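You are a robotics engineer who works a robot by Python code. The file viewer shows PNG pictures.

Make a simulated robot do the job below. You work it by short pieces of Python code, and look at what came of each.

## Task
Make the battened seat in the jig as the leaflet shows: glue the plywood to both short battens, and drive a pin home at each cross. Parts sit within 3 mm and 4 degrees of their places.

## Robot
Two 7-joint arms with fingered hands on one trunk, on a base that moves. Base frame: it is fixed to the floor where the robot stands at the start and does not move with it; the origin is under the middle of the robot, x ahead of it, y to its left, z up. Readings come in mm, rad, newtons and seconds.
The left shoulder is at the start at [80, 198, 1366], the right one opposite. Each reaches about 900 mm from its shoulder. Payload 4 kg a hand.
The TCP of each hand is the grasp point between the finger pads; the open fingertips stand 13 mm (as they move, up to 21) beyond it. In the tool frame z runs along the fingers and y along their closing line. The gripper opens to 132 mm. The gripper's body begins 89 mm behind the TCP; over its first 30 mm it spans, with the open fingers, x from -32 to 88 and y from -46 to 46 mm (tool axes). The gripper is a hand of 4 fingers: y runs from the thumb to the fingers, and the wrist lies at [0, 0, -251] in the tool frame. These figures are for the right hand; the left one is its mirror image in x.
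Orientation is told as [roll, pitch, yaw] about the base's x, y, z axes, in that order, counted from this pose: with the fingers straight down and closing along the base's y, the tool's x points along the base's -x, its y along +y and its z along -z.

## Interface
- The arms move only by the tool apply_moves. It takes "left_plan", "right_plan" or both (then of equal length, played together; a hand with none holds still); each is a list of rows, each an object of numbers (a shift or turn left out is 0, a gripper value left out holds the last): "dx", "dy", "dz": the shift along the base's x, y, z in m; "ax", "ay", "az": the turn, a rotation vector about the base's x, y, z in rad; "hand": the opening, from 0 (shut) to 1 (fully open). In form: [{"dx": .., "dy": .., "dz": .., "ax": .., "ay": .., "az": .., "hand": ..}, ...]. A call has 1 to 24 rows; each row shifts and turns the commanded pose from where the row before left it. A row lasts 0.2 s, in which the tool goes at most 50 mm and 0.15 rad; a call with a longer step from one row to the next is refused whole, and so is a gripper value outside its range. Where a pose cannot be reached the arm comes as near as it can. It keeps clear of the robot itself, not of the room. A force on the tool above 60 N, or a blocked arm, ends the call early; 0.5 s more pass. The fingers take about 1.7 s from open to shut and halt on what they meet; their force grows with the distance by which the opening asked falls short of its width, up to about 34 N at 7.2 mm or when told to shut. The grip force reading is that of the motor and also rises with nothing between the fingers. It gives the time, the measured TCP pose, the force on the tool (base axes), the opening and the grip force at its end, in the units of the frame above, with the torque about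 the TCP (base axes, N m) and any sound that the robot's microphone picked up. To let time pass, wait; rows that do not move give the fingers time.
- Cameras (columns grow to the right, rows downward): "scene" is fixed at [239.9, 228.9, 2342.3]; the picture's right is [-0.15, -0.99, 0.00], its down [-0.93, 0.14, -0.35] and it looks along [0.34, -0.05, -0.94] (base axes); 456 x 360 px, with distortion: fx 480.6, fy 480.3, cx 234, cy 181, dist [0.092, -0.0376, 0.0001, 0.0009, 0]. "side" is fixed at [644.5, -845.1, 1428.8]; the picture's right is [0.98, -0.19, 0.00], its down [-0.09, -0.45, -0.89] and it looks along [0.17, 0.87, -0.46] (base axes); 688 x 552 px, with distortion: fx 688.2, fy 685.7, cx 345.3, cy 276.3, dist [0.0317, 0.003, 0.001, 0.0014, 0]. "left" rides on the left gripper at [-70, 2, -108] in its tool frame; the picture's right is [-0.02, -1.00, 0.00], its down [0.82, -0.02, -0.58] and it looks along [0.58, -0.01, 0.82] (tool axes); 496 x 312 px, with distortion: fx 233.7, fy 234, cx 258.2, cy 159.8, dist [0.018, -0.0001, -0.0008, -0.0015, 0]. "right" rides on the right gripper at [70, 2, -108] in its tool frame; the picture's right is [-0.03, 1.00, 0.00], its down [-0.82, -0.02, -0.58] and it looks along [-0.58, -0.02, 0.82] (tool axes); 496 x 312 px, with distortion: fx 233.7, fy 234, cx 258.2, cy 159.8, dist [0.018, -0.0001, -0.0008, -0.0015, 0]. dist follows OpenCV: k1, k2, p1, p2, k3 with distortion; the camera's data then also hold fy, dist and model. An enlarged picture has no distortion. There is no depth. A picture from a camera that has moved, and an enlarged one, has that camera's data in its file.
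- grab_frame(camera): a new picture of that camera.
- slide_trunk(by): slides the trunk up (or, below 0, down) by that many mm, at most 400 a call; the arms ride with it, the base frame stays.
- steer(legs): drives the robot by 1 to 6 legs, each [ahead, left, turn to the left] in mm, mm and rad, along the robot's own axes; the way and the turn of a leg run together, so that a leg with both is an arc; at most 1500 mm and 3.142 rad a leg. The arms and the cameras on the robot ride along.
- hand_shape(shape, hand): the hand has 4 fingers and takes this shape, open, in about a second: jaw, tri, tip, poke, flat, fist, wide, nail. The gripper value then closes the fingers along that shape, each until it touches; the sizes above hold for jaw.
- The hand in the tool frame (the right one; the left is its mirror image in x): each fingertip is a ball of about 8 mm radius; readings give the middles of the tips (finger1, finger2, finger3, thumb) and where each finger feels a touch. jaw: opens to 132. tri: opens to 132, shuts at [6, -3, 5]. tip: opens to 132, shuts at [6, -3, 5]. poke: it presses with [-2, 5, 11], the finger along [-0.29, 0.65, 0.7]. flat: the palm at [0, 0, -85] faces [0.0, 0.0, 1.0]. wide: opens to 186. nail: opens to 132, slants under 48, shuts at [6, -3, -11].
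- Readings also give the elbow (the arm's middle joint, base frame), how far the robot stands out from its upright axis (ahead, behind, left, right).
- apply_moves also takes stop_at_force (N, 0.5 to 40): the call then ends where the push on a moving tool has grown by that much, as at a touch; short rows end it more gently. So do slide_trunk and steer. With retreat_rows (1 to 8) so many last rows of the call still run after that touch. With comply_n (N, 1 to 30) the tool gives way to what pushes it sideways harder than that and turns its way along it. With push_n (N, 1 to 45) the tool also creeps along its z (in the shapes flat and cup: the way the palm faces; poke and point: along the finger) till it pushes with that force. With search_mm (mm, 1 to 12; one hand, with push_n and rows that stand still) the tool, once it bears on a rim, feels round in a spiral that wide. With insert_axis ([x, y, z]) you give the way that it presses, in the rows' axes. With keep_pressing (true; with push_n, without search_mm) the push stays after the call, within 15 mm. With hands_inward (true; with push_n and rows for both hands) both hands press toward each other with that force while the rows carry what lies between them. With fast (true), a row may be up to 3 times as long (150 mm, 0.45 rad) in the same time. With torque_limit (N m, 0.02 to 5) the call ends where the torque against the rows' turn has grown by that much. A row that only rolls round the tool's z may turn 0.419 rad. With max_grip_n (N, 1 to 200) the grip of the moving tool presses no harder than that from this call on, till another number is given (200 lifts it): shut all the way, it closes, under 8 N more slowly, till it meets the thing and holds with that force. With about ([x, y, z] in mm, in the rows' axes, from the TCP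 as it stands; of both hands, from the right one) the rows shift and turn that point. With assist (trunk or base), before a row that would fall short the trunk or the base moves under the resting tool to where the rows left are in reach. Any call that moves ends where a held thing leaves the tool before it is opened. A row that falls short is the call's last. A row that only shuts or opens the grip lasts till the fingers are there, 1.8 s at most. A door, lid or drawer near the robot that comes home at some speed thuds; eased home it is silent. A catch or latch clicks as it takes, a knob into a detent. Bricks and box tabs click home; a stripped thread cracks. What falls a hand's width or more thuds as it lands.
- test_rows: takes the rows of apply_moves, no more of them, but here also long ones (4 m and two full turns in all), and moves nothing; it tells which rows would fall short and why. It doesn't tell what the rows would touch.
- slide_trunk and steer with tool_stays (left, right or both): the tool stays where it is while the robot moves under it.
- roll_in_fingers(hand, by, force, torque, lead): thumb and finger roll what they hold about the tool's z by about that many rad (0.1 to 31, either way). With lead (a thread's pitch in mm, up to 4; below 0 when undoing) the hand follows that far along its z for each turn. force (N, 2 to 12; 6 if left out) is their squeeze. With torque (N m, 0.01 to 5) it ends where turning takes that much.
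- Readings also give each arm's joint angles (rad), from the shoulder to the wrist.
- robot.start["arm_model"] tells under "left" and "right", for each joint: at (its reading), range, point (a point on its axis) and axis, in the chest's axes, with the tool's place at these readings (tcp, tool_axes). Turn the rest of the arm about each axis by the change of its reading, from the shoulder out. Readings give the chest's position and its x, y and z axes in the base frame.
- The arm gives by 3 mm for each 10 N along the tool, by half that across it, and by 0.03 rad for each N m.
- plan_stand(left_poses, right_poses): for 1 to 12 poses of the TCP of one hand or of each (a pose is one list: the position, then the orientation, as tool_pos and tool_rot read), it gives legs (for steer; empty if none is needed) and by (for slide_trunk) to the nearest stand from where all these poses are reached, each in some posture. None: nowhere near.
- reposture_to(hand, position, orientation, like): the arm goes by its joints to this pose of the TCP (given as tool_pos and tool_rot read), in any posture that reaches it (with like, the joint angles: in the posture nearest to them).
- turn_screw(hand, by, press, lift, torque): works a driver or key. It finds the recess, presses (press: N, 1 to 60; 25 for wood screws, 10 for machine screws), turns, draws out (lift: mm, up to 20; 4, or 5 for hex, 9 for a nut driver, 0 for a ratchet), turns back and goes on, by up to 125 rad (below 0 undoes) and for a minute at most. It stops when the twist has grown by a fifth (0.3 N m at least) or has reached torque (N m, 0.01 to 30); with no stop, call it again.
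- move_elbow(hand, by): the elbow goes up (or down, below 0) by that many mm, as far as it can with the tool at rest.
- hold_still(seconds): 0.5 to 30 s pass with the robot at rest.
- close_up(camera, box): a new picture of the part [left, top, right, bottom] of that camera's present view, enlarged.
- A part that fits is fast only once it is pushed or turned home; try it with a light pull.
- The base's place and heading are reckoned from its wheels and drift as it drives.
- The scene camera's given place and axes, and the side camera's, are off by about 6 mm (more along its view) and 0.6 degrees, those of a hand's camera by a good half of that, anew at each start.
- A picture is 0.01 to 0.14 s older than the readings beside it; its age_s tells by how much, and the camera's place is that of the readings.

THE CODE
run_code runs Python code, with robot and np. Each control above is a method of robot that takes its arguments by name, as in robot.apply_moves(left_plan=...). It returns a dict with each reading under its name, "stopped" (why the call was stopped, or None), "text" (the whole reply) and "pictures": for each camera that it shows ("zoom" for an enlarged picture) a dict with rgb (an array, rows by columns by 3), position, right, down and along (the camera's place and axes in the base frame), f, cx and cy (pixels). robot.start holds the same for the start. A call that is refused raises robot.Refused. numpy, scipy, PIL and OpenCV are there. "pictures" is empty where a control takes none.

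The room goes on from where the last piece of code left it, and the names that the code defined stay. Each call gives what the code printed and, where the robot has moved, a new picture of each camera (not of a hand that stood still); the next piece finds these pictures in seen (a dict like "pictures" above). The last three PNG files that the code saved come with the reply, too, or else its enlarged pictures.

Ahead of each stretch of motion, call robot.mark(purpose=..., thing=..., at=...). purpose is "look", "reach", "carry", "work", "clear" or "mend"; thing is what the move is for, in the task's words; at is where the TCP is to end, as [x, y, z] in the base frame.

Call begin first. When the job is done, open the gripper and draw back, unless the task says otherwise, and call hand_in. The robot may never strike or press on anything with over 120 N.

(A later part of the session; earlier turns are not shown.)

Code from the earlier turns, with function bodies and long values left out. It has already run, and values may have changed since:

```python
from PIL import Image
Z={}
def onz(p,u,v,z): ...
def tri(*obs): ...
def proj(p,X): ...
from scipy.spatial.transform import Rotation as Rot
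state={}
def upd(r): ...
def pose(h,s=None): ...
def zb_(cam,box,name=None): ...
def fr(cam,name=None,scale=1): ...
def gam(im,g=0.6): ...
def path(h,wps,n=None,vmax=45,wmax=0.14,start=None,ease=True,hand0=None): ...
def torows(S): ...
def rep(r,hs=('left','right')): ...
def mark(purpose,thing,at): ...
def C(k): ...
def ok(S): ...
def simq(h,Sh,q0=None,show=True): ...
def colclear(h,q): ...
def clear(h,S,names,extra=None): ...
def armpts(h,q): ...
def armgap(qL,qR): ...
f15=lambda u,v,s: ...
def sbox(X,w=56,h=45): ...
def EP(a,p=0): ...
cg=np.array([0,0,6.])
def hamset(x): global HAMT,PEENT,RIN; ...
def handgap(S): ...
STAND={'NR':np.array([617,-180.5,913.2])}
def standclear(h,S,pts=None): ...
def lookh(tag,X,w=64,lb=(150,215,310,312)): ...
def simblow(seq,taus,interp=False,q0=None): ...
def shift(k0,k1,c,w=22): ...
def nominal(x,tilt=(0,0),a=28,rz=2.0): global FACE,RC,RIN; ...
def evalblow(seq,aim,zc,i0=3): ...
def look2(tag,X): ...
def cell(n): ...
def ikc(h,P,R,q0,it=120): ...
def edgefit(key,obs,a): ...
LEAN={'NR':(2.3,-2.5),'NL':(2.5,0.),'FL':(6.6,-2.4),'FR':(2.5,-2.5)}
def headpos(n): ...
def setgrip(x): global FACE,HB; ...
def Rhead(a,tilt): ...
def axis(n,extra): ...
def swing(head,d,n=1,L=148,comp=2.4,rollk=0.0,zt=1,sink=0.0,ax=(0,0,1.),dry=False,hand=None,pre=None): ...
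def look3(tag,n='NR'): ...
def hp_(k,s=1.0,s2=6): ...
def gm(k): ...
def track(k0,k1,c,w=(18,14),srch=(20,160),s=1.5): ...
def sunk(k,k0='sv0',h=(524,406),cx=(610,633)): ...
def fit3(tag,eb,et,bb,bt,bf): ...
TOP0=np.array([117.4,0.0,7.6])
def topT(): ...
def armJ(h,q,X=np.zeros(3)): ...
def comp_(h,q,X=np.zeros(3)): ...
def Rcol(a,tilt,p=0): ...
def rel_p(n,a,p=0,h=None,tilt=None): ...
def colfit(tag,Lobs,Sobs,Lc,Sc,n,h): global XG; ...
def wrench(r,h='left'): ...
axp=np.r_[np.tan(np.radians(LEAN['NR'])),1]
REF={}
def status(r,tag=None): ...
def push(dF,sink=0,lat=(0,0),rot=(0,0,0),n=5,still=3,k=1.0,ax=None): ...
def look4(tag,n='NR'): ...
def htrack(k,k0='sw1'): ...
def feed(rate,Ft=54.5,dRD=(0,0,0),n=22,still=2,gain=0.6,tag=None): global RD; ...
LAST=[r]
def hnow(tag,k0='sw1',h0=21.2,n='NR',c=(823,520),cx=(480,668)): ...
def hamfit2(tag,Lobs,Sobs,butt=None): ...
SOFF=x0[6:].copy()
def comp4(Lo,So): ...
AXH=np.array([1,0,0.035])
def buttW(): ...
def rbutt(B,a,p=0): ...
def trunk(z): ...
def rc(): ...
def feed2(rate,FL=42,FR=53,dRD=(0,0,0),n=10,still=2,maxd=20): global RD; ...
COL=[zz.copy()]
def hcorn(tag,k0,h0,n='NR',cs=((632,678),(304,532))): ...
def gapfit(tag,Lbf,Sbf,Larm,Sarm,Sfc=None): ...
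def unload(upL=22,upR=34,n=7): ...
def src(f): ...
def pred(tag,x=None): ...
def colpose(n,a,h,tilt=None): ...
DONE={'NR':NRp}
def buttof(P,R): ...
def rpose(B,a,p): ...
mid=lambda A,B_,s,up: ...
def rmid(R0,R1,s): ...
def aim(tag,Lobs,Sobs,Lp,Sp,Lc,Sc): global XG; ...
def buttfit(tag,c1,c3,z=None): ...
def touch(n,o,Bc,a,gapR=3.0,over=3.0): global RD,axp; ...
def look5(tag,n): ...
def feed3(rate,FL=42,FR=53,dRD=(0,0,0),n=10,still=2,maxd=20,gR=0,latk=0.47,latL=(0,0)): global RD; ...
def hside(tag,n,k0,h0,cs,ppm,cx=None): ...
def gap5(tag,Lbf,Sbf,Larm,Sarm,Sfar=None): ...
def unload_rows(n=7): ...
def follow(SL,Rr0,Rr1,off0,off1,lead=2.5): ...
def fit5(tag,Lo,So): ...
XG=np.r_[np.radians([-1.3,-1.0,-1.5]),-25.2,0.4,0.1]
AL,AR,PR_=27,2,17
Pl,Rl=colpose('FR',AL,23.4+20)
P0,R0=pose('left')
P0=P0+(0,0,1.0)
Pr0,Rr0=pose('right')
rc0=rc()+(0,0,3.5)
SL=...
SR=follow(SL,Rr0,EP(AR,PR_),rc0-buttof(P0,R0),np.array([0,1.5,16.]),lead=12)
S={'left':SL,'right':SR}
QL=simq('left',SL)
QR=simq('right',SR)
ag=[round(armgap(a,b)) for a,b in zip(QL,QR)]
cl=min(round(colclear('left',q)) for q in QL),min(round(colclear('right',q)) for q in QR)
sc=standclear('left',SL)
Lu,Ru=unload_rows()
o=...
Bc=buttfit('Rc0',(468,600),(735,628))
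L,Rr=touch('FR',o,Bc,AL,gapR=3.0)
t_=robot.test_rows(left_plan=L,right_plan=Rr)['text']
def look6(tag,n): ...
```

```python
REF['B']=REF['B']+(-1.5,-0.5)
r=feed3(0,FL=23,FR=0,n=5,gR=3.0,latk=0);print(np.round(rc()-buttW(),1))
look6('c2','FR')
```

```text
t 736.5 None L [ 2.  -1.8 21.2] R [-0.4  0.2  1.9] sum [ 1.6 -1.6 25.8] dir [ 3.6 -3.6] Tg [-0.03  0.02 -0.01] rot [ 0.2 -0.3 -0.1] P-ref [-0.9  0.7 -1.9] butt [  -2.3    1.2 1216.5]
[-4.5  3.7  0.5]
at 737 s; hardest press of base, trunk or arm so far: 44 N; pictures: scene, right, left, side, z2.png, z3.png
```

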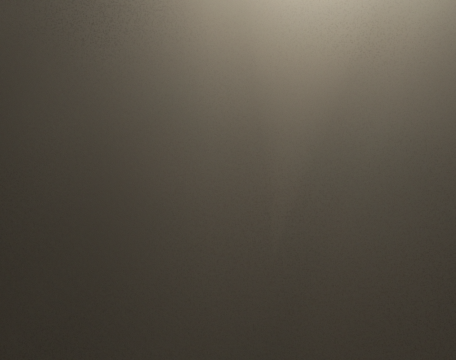

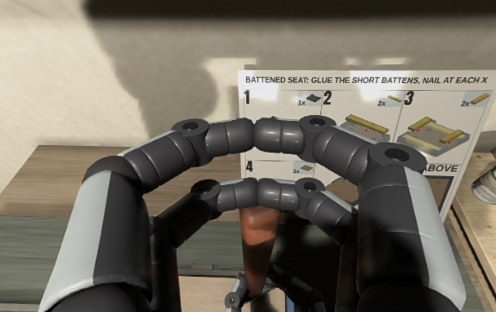

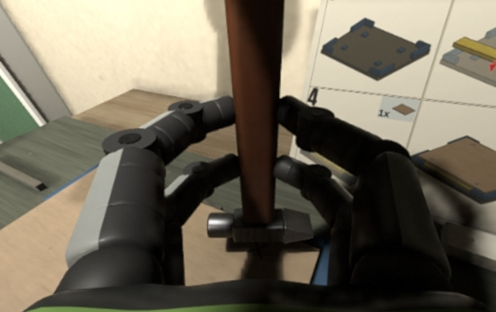

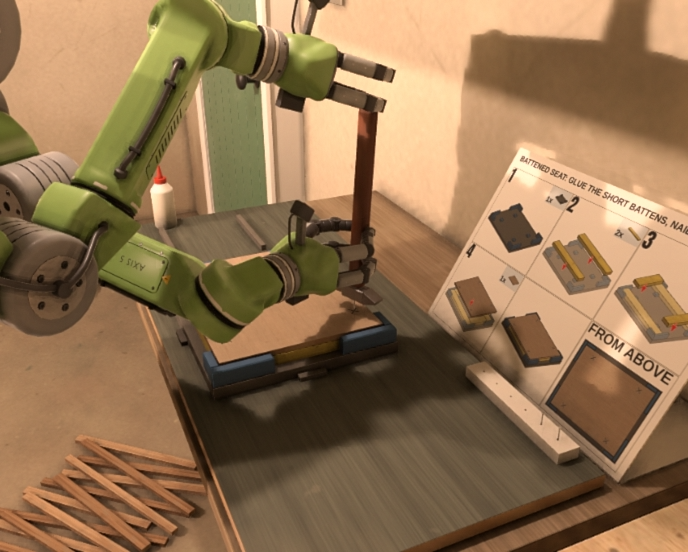

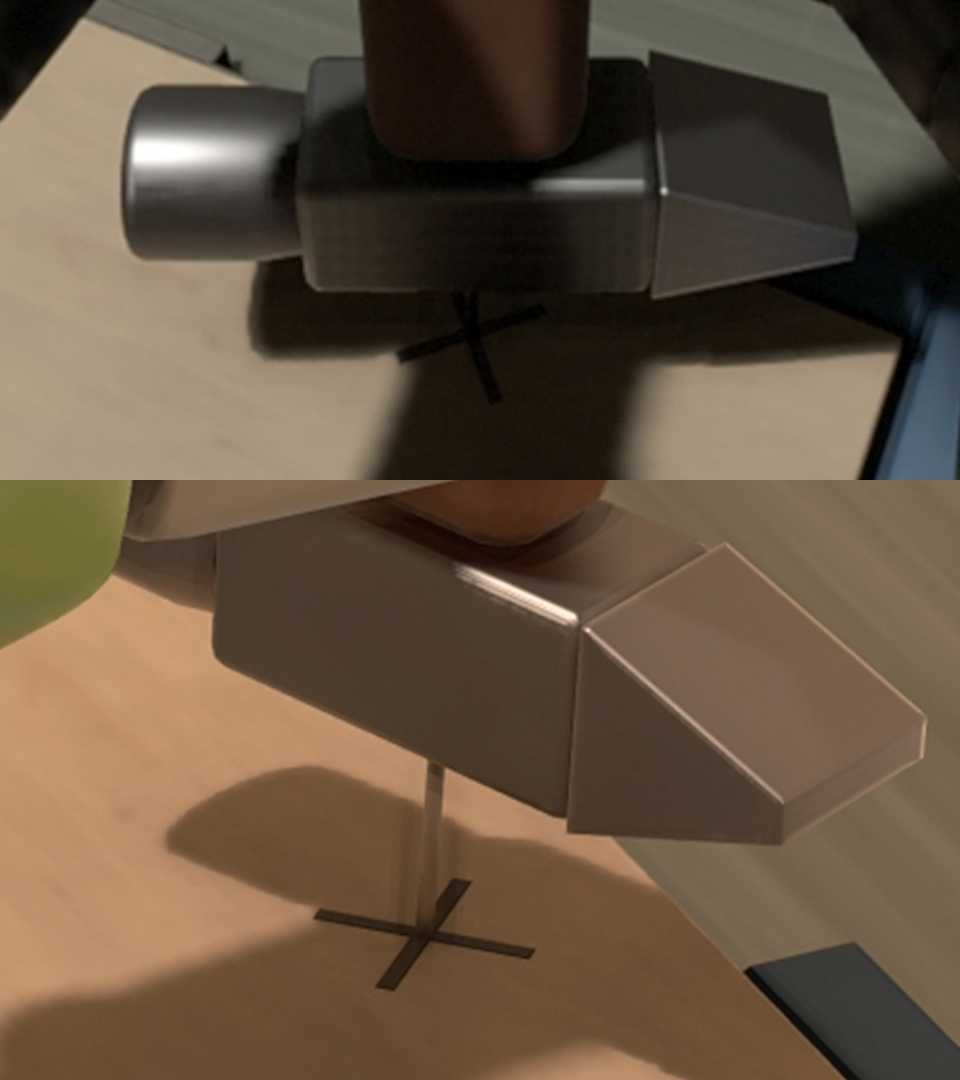

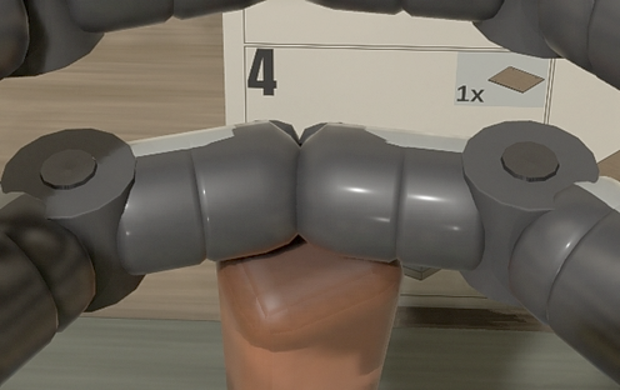

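```python
r=feed3(0.3,FL=35,FR=14,n=6,gR=0.5,latk=0.3,latL=(0.4,0));print(np.round(rc()-buttW(),1))
CS=((860,476),(1000,400),(804,220),(646,505));CX=(440,652)
h=hside('c3','FR','sc1',23.5,CS,10.3,CX)
look6('c3','FR')
```

```text
t 738.2 None L [-0.2 -3.1 32.7] R [ 1.7  0.4 12.5] sum [ 1.5 -2.7 47.8] dir [ 1.7 -3.2] Tg [-0.02 -0.05  0.01] rot [ 0.2  0.5 -0.3] P-ref [ 0.2  1.4 -3.6] butt [   1.     0.  1215.3]
[-4.7  2.2  1.2]
   height 22.24 [([-5.7, 16.1], 0.98), ([-5.9, 15.3], 0.98), ([-5.0, 15.2], 0.97), ([-4.9, 14.8], 0.88)] [-1.3  2.3]
at 738 s; hardest press of base, trunk or arm so far: 44 N; pictures: scene, side, z2.png, z3.png
```

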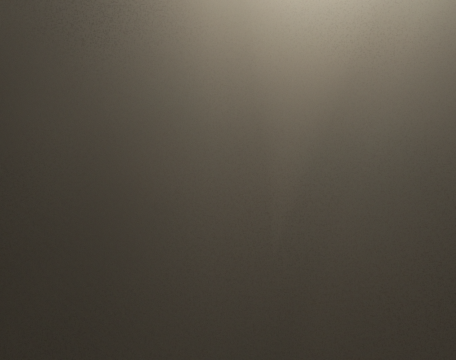

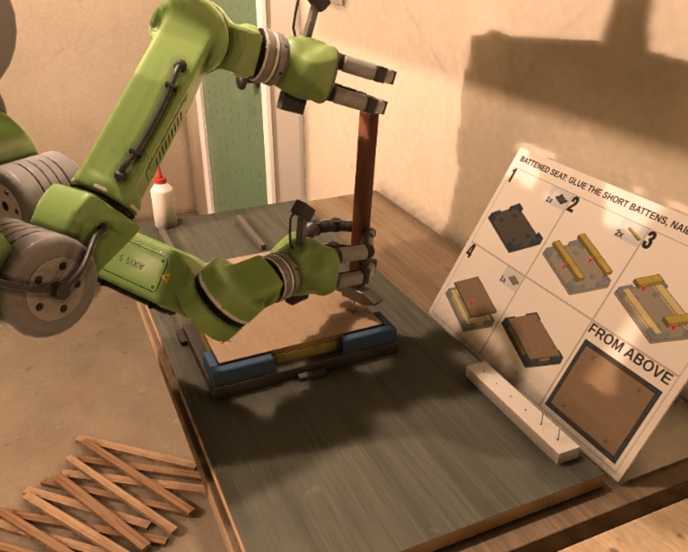

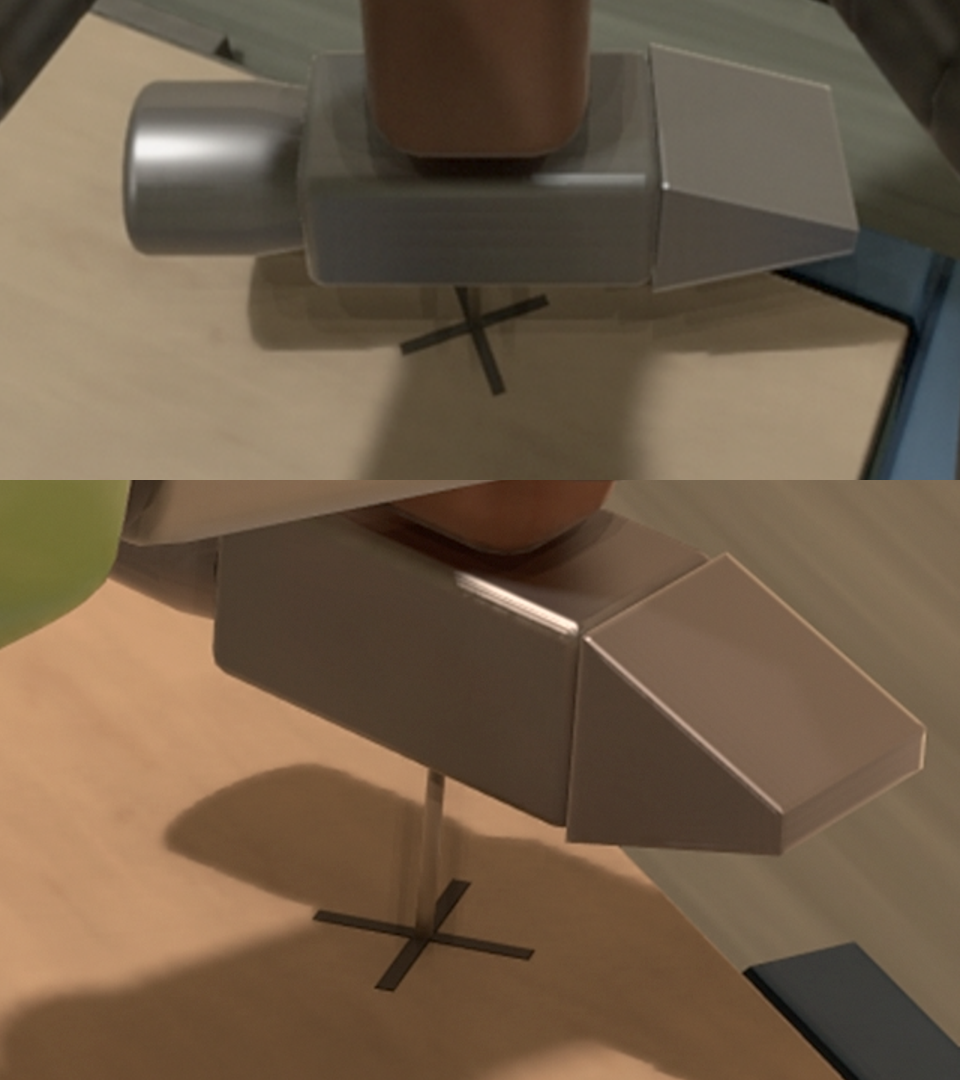

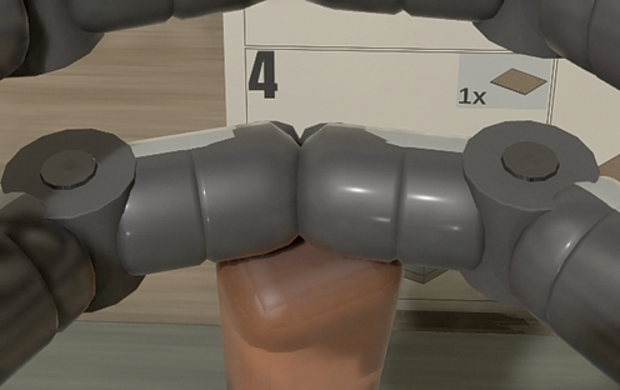

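```python
r=feed3(0.7,FL=36,FR=30,n=12,latk=0.3);h=hside('c4','FR','sc1',23.5,CS,10.3,CX)
def devi(r):
    F=wrench(r)[0]+wrench(r,'right')[0]+(0,0,2.65);d=np.degrees(np.arccos(F@COL[0]/np.linalg.norm(F)));print('dev %.1f'%d);return d,F[2]
dev,Fz=devi(r)
if not r['stopped'] and 15<h<21 and dev<2 and Fz>52:
    r=feed3(1.3,FL=37,FR=43,n=14,dRD=(-0.6,-0.5,0),latk=0.3);h=hside('c4','FR','sc1',23.5,CS,10.3,CX);devi(r)
look6('c4','FR')
```

```text
t 741.1 None L [-1.4 -2.8 32.8] R [ 3.1 -0.6 27.7] sum [ 1.8 -3.3 63.2] dir [ 1.6 -3. ] Tg [ 0.02 -0.06  0.02] rot [ 0.3  0.5 -0.4] P-ref [-1.   1.1 -8.8] butt [  -0.8    0.6 1211.1]
   height 18.40 [([-9.0, 56.9], 0.98), ([-9.2, 55.3], 0.97), ([-7.8, 55.4], 0.96), ([-6.7, 54.2], 0.85)] [-1.2  2.8]
dev 1.1
t 744.5 None L [-0.2 -2.7 35.5] R [ 3.1 -0.5 42. ] sum [ 2.9 -3.2 80.1] dir [ 2.1 -2.3] Tg [0.02 0.01 0.01] rot [0.2 0.4 0.1] P-ref [  0.4  -0.7 -12.4] butt [   2.5    0.5 1206.7]
   height 14.78 [([-13.2, 92.7], 0.91), ([-14.8, 91.3], 0.94), ([-14.8, 94.1], 0.94), ([-11.6, 92.6], 0.72)] [-1.2  2.8]
dev 0.4
at 745 s; hardest press of base, trunk or arm so far: 44 N; pictures: scene, right, left, side, z2.png, z3.png
```

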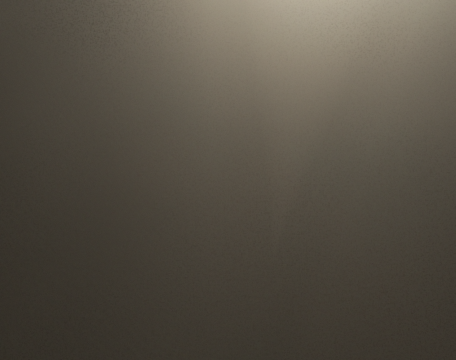

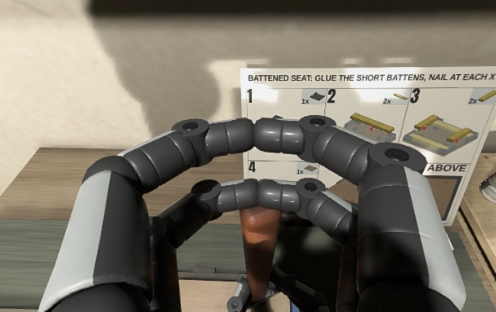

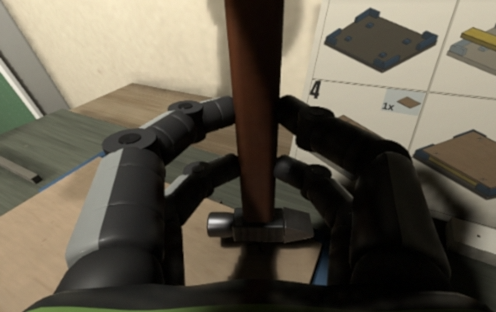

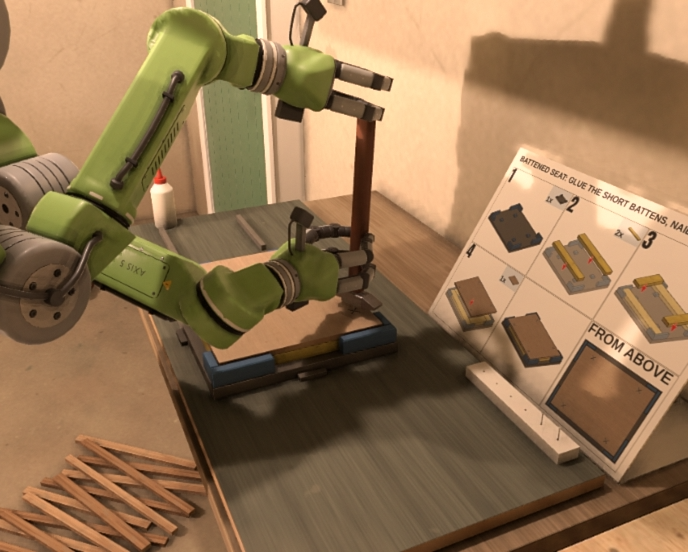

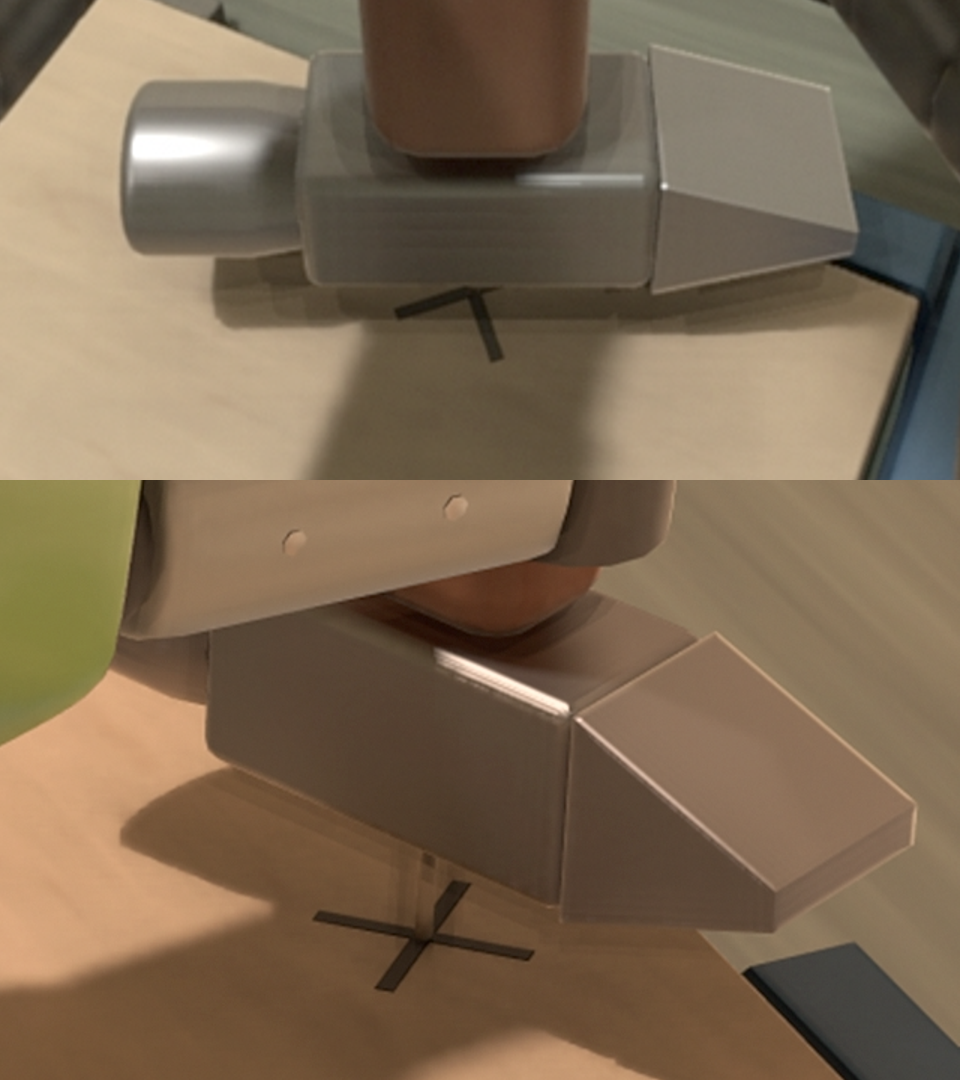

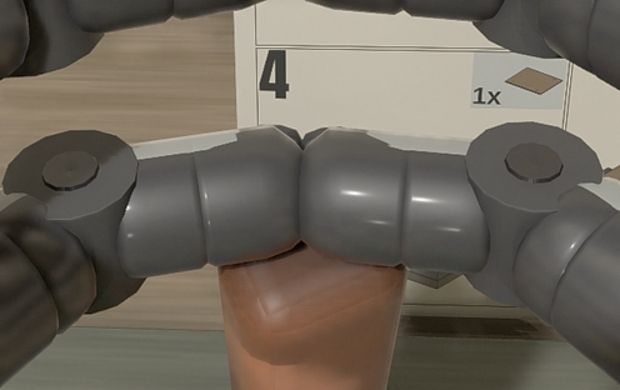

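```python
CS=((846,570),(986,485),(788,313),(633,600))
r=feed3(1.0,FL=38,FR=51,n=18,dRD=(-1.2,-1.1,0),latk=0.4);h=hside('c5','FR','sc4',14.7,CS,10.3);dev,Fz=devi(r)
if not r['stopped'] and 7<h<13.5 and dev<2.2:
    r=feed3(0.7,FL=39,FR=53,n=22,dRD=(-1.3,-1.2,0),latk=0.47);h=hside('c5','FR','sc4',14.7,CS,10.3);devi(r)
look6('c5','FR');print(armgap(np.array(state['left_joint angles']),np.array(state['right_joint angles'])))
```

```text
t 748.6 None L [-1.8 -1.1 37. ] R [ 3.7 -1.2 52.3] sum [ 2.  -2.3 91.9] dir [ 1.2 -1.4] Tg [0.04 0.06 0.03] rot [ 0.1 -0.1  0.4] P-ref [ -0.7   1.2 -15.7] butt [   1.8    1.7 1204. ]
   height 12.09 [([-11.9, 25.0], 0.92), ([-11.7, 23.4], 0.94), ([-14.9, 28.7], 0.97), ([-28.4, 55.9], 0.72)] [0. 0.]
dev 0.1
t 754.3 None L [-2.  -2.6 34.5] R [ 2.5  0.1 51.2] sum [ 0.5 -2.5 88.4] dir [ 0.4 -1.6] Tg [-0.   -0.02  0.01] rot [ 0.5  0.4 -0.2] P-ref [ -0.2   3.4 -21.3] butt [   0.8    0.9 1201. ]
   height 10.45 [([-34.6, 40.8], 0.91), ([-32.1, 38.0], 0.9), ([-36.0, 46.7], 0.96), ([7.0, 139.7], 0.7)] [0. 0.]
dev 1.5
55.47286126607662
at 755 s; hardest press of base, trunk or arm so far: 44 N; pictures: scene, right, left, side, z2.png, z3.png
```

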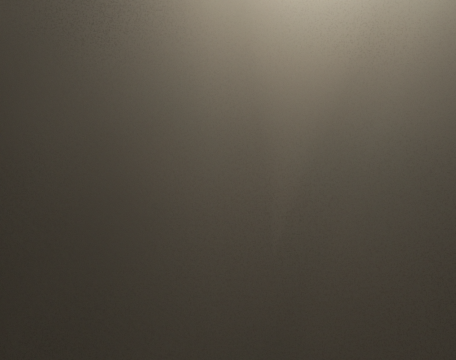

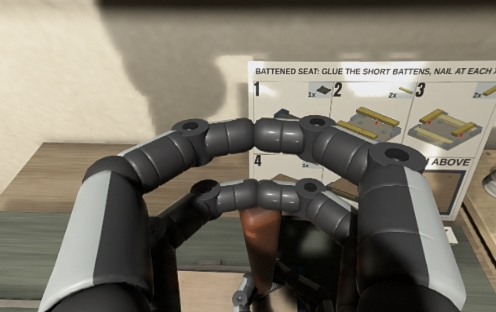

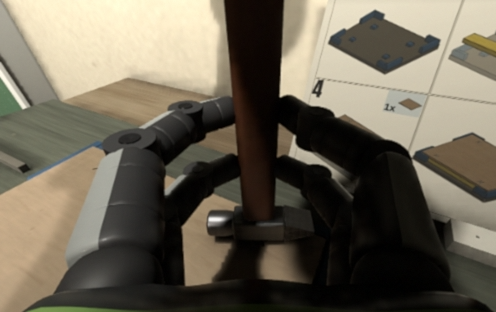

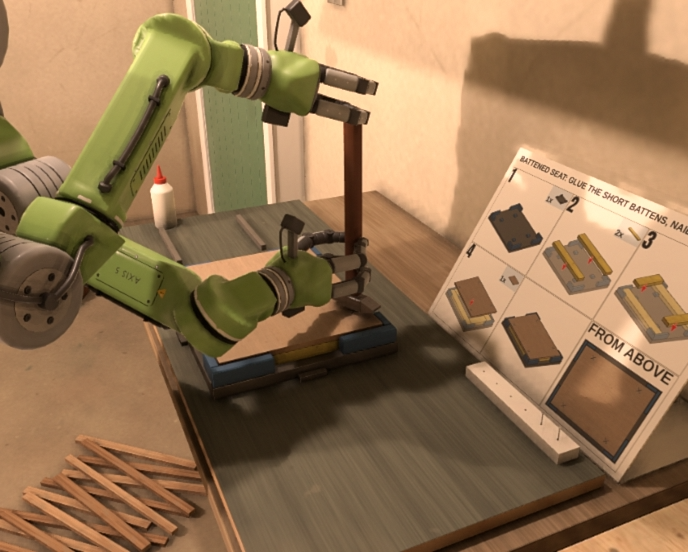

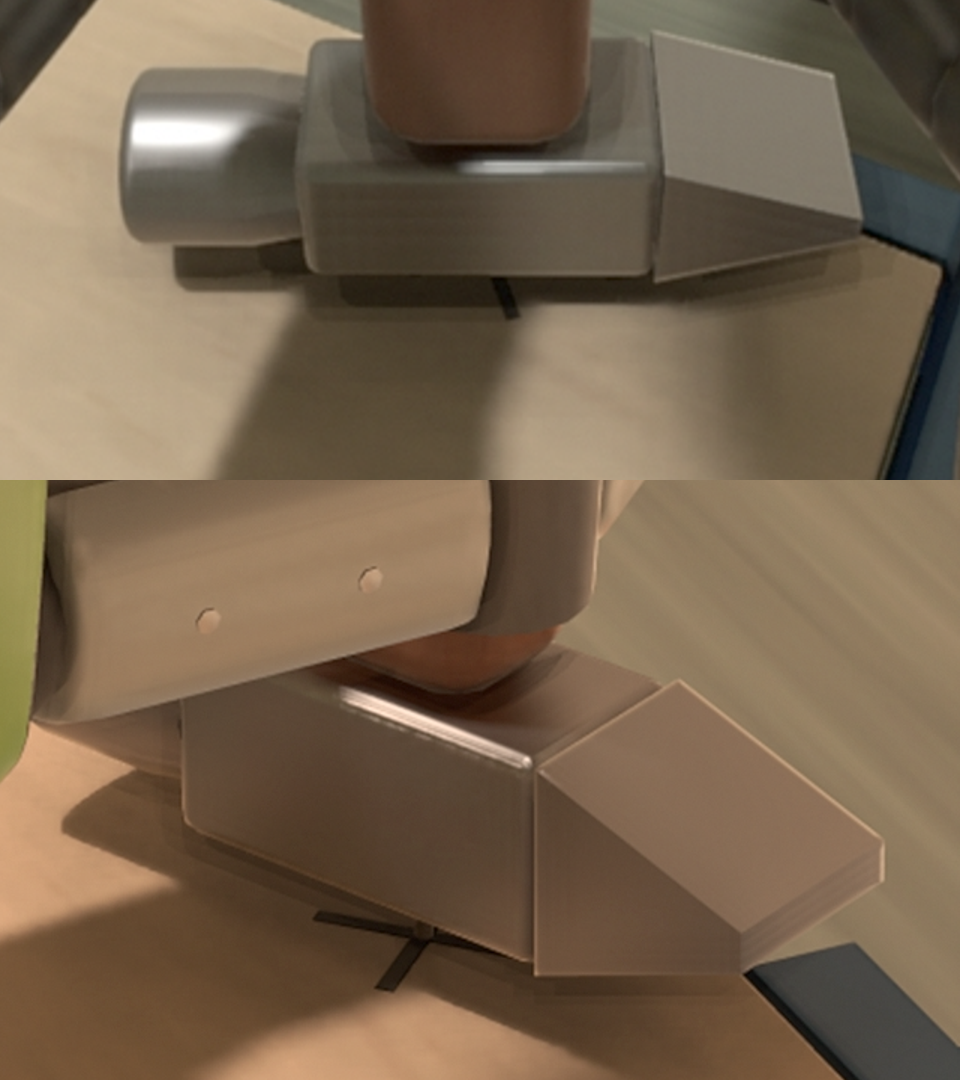

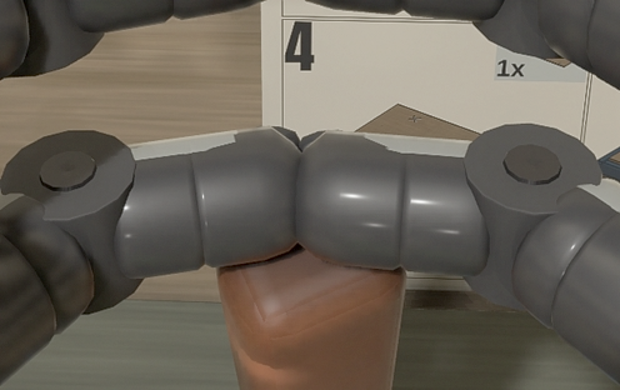

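```python
gap5('c1',(650,301),(573,826),(490,408),(386,987))
gap5('c4',(654,293),(561,921),(497,360),(384,990))
gap5('c5',(655,282),(535,976),(514,318),(384,990))
x=fit5('c5',dict(eb=(834,74),bb=(653,32),bt=(664,175),et=(863,220),bf=(655,282)),dict(eb=(882,839),bb=(679,681),bt=(540,770),et=(742,932),bf=(535,976)))
P,R=pose('left');Rw=R@Rot.from_rotvec(x[:3]).as_matrix();print('handle',np.degrees(-(Rw@AXH)[:2]),'COL',np.degrees(COL[0][:2]),P)
print('pin head - top in hammer axes',Rw.T@(np.array([809.6,-186.4,914])+8*axp-(P+R@(cg+x[3:6]+Rot.from_rotvec(x[:3]).as_matrix()@(TOP0-cg)))))
```

```text
c1 bf [ 811.5 -210.6  937. ] [0.1, 0.1] arm end [ 802.7 -192.9  914.2] [0.2, 0.2] bf above wood 22.74
c4 bf [ 810.8 -210.4  928.1] [0.3, 0.3] arm end [ 802.3 -193.8  914.7] [0.5, 0.5] bf above wood 13.37
c5 bf [ 810.3 -206.4  920.6] [0.3, 0.3] arm end [ 803.1 -192.   913.6] [0.4, 0.4] bf above wood 7.09
rot [-1.  -1.5 -1.6] t [-28.9   0.7  -0.1] side off [-0.1  0.8 -0.5] res 2.21 column tilt [1.6 0.5] top [ 809.8 -183.9  920.1]
handle [-0.16 -0.44] COL [-0.1 -0.2] [ 804.92 -185.86 1009.2 ]
pin head - top in hammer axes [-1.61 -3.5  -1.68]
at 755 s; hardest press of base, trunk or arm so far: 44 N; pictures: none, as the robot has not moved
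```

```python
CS=((814,612),(954,520),(751,361),(610,652))
hs=[7.1]
for i in range(4):
    r=feed3(0.6 if hs[-1]>3 else 0.35,FL=40,FR=53,n=20 if hs[-1]>3 else 15,latk=0.47);hs.append(hside('c6','FR','sc5',7.1,CS,10.3))
    if r['stopped'] or hs[-2]-hs[-1]<0.3 or wrench(r,'right')[0][2]>57: break
look6('c6','FR')
```

```text
t 759.0 None L [-2.  -0.4 36.4] R [ 1.5 -0.2 52.9] sum [-0.5 -0.6 92. ] dir [-0.3 -0.4] Tg [ 0.09  0.04 -0.01] rot [ 0.1  0.3 -0.2] P-ref [ -1.7   2.9 -26. ] butt [  -0.2    1.1 1197.1]
   height 3.87 [([-13.0, 33.2], 0.92), ([-11.6, 33.8], 0.94), ([-10.9, 33.4], 0.97), ([-11.5, 32.6], 0.91)] [0. 0.]
t 765.2 None L [-1.1 -0.7 35.9] R [ 1.9  0.4 50.8] sum [ 0.8 -0.3 89.4] dir [ 0.5 -0.2] Tg [ 0.14  0.02 -0.01] rot [ 0.2  0.5 -0.3] P-ref [ -1.3   3.4 -30. ] butt [   1.8   -0.  1194.4]
   height 0.90 [([-24.1, 64.5], 0.91), ([-23.5, 64.6], 0.93), ([-21.4, 63.3], 0.97), ([-23.5, 61.1], 0.71)] [0. 0.]
t 769.8 None L [-1.2  0.5 44.2] R [ 1.2  0.  56.4] sum [ -0.    0.6 103.2] dir [-0.   0.3] Tg [ 0.12  0.05 -0.05] rot [0.1 0.3 0.2] P-ref [ -2.5   2.5 -30.5] butt [  -0.3    0.5 1193.4]
   height 0.96 [([-23.2, 64.4], 0.89), ([-24.2, 63.6], 0.94), ([-23.6, 62.9], 0.97), ([-23.9, 62.2], 0.71)] [0. 0.]
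at 771 s; hardest press of base, trunk or arm so far: 44 N; pictures: scene, right, left, side, z2.png, z3.png
```

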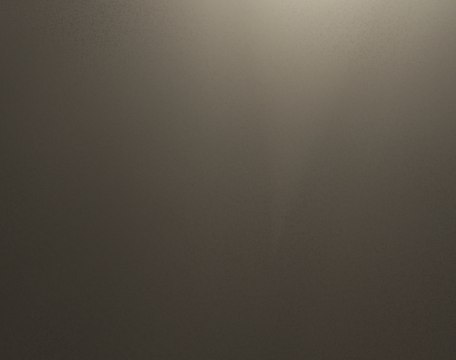

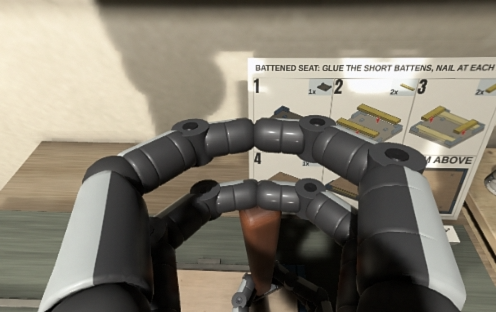

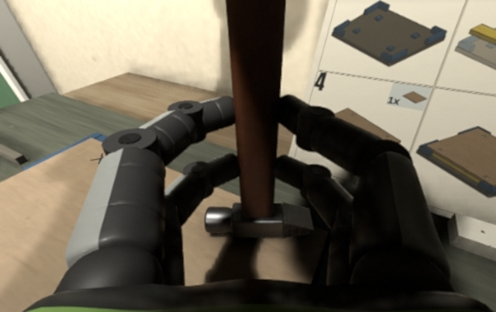

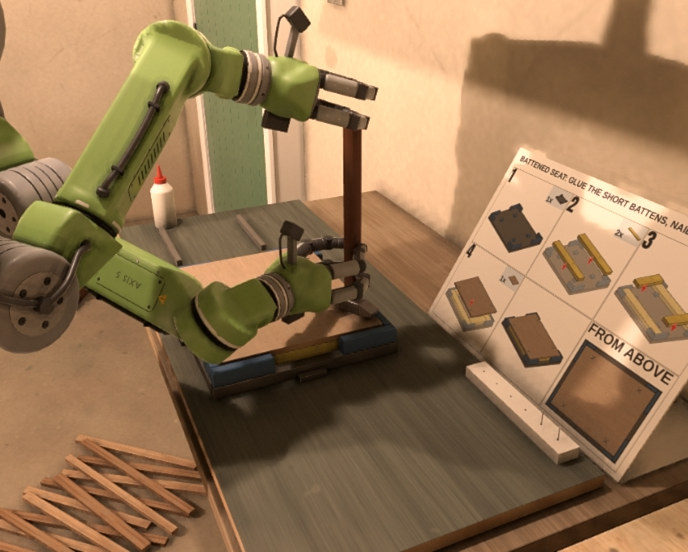

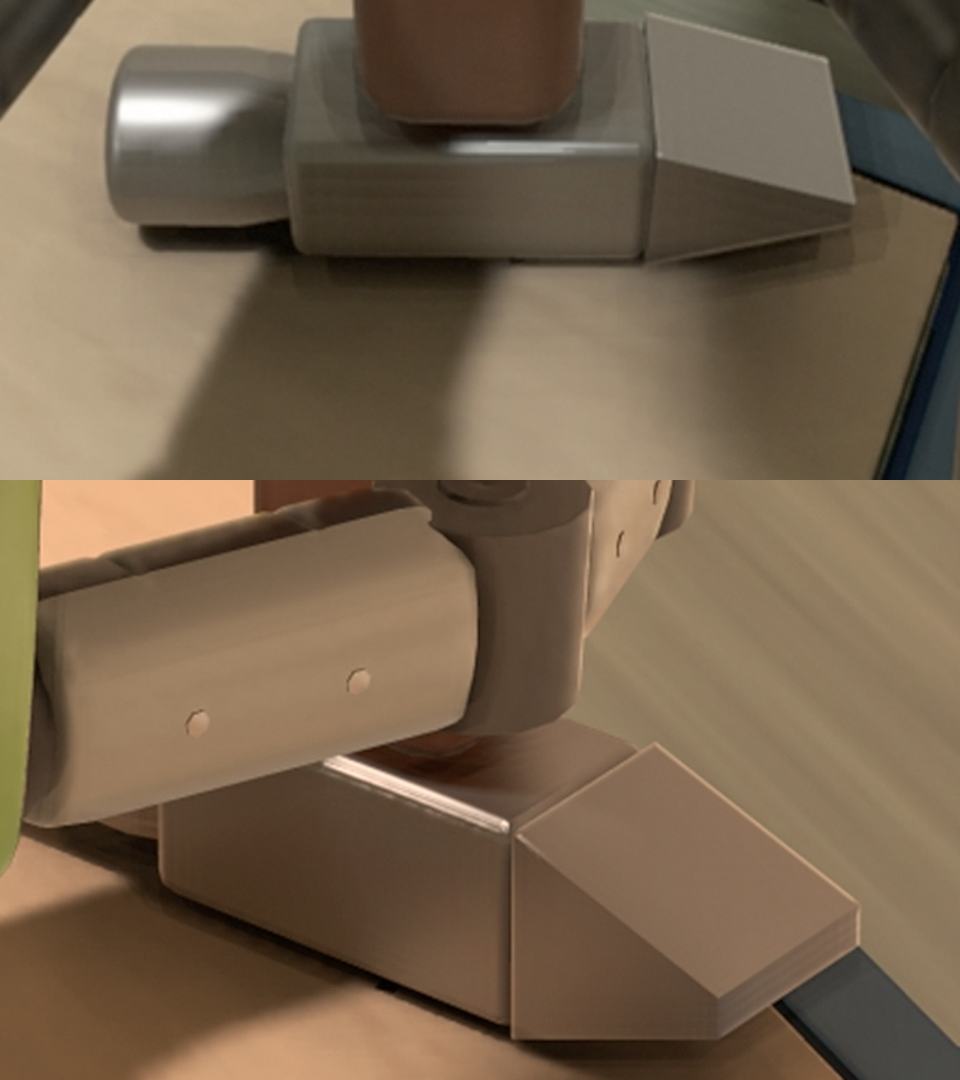

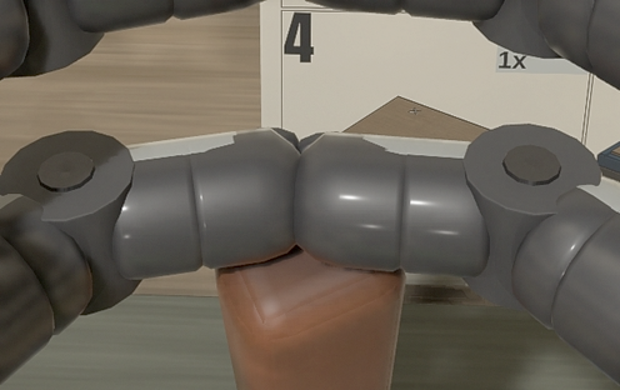

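```python
x=fit5('c6',dict(eb=(827,58),bb=(647,15),bt=(657,158),et=(855,203),bf=(646,265)),dict(eb=(859,904),bb=(656,743),bt=(517,836),et=(719,998),bf=(512,1040)))
Z['LcF']=zb_('left',[70,140,133,180]);Image.fromarray(gam(Z['LcF']['rgb'],0.7)).resize((992,624),Image.BICUBIC).save('z1.png')
XG=x[:6].copy();XG[3]+=1.8;setgrip(XG)
mark('clear','far right pin driven home: lift the hammer',pose('left')[0]+(0,0,32))
r=unload(32,48)
Z['Lc7']=zb_('left',[160,185,340,294]);Image.fromarray(gam(Z['Lc7']['rgb'],0.75)).resize((1240,780),Image.BICUBIC).save('z2.png')
Z['sc7z']=zb_('side',sbox(STAND['FR'],24,19));Image.fromarray(gam(Z['sc7z']['rgb'],0.6)).resize((1032,828),Image.BICUBIC).save('z3.png')
```

```text
rot [-1.  -1.7 -0.9] t [-31.8   0.6  -0.3] side off [-0.4  1.3  0.2] res 2.12 column tilt [1.6 0.3] top [ 808.1 -183.8  913.3]
t 774.7 stopped None
left [ 800.78 -189.68 1033.4 ] rpy [ 11.29 -87.26  14.75] F [ 1.02  0.37 -4.  ] T [-0.04, 0.01, 0.01] gap 21.4 grip 34.0 q [-1.018, -0.288, 1.073, 0.695, -0.983, -1.777, -2.512]
right [ 829.2  -184.76 1264.4 ] rpy [   0.69   70.82 -177.36] F [-0.34 -0.12  0.1 ] T [0.03, 0.0, 0.02] gap 0.3 grip 5.8 q [-0.632, -0.646, 1.485, 1.576, 2.108, 1.539, -1.63]
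  > left_touch: [[-19.4, 13.0, 3.6], [17.9, 12.2, 2.8], [18.9, -11.2, 3.9], [-19.2, -11.2, 4.5]]
  > left joints allow a turn about the tool's z of: [0.524, -5.585]
  > right joints allow a turn about the tool's z of: [4.538, -1.396]
  > hardest press of base, trunk or arm so far: 44 N
  > stops so far: 3
at 775 s; hardest press of base, trunk or arm so far: 44 N; pictures: scene, right, left, side, z1.png, z2.png, z3.png
```

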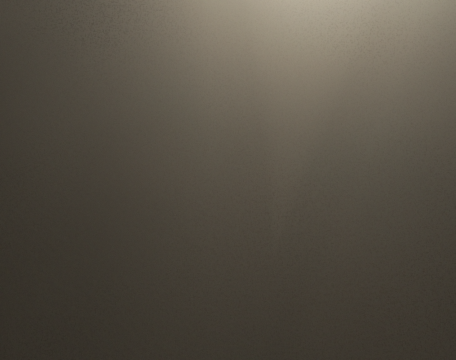

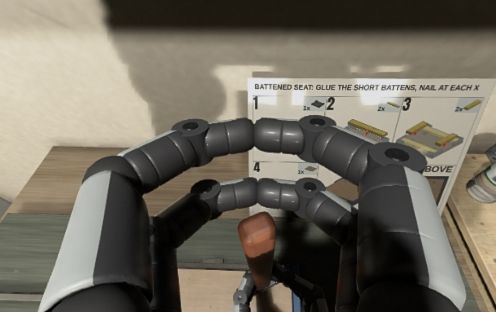

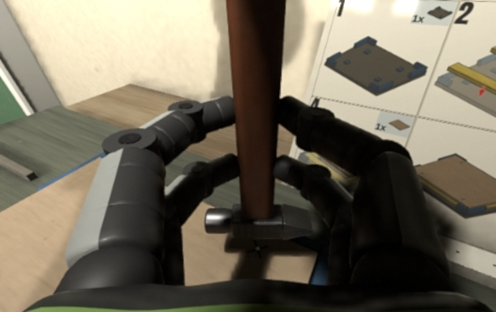

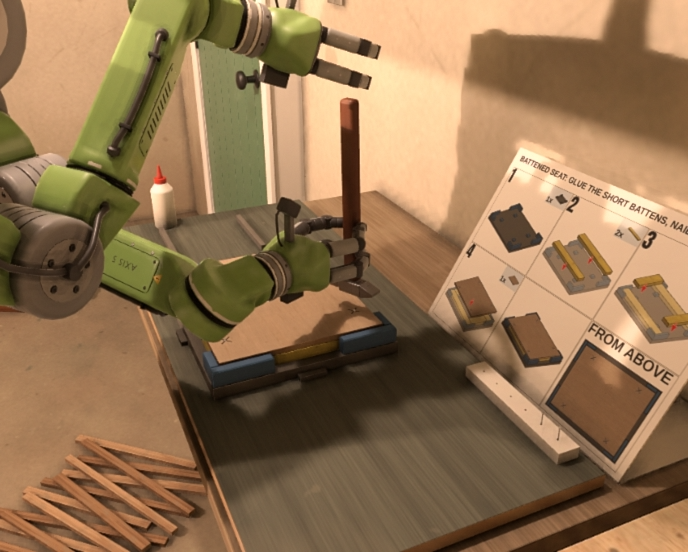

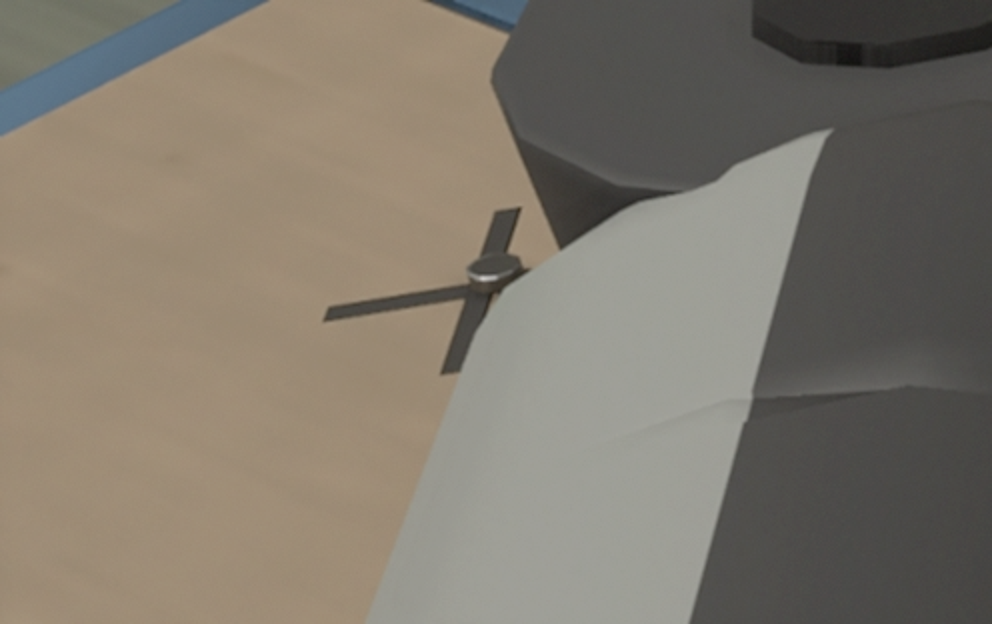

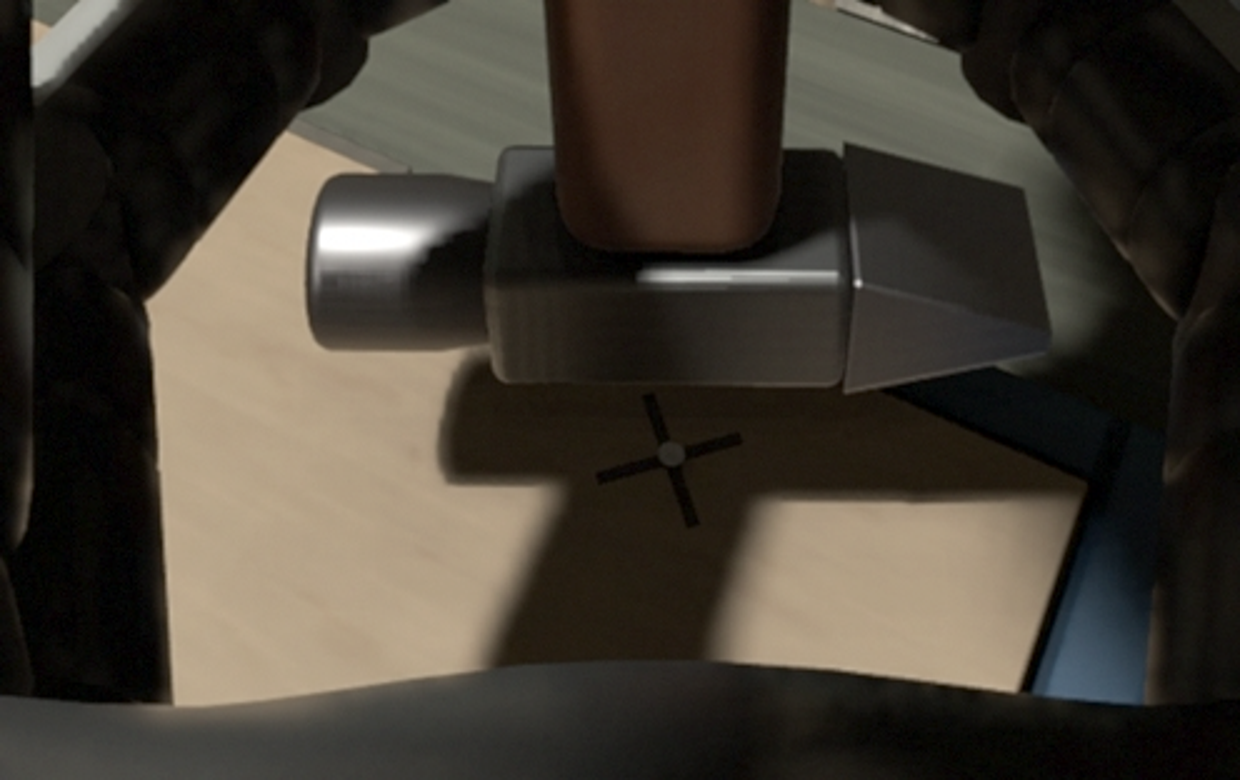

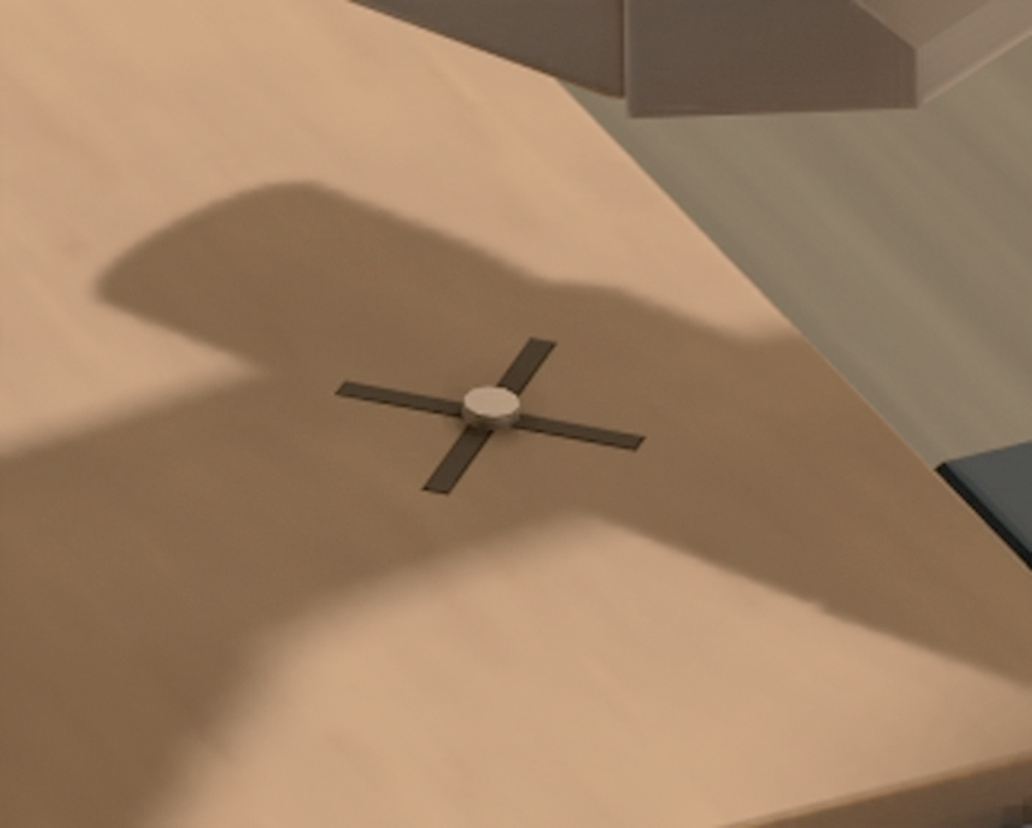

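```python
DONE['FR']=STAND.pop('FR')
ql,qs=C('Lb0'),C('sb0')
def inter(a,b,c,d):
    a,b,c,d=[np.array(p,float) for p in(a,b,c,d)];t=np.linalg.solve(np.c_[b-a,c-d],c-a);return a+(b-a)*t[0]
cs=inter((436,702),(618,731),(487,756),(567,678));cl=inter((610,558),(754,543),(676,480),(684,590));print(cs,cl)
cx,e=tri((ql,*f15(*cl,2.5)),(qs,*f15(*cs,1.5)));ft,e2=tri((ql,*f15(686,549,2.5)),(qs,*f15(538,716,1.5)));print('foot - cross',ft-cx,e,e2)
q=C('LcF');Image.fromarray(gam(Z['LcF']['rgb'],0.7)[100:200,150:300]).resize((1200,800),Image.BICUBIC).save('z1.png')
c0=inter((326,314),(470,292),(450,373),(508,209));print(c0)
X0=onz(q,*f15(*c0,2),913.5);print(X0)
for off in((0,0),(ft-cx)[:2]):
    for hh in(0,1.2,1.5,2,2.5): print(np.round(off,1),hh,np.round((proj(q,X0+np.r_[off,0]+hh*np.r_[np.tan(np.radians(LEAN['FL'])),1])+0.5)*2,1))
```

```text
[527.44 716.57] [681.13 550.59]
foot - cross [ 0.75 -0.46  0.06] [0.4, 0.4] [0.2, 0.2]
[479.14 290.6 ]
[813.13  12.56 913.5 ]
[0 0] 0 [479.6 291.1]
[0 0] 1.2 [475.1 276.9]
[0 0] 1.5 [473.9 273.3]
[0 0] 2 [472.  267.4]
[0 0] 2.5 [470.1 261.4]
[ 0.7 -0.5] 0 [493.5 287.1]
[ 0.7 -0.5] 1.2 [488.9 272.9]
[ 0.7 -0.5] 1.5 [487.8 269.3]
[ 0.7 -0.5] 2 [485.9 263.4]
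[ 0.7 -0.5] 2.5 [484.  257.4]
at 775 s; hardest press of base, trunk or arm so far: 44 N; pictures: z1.png
```

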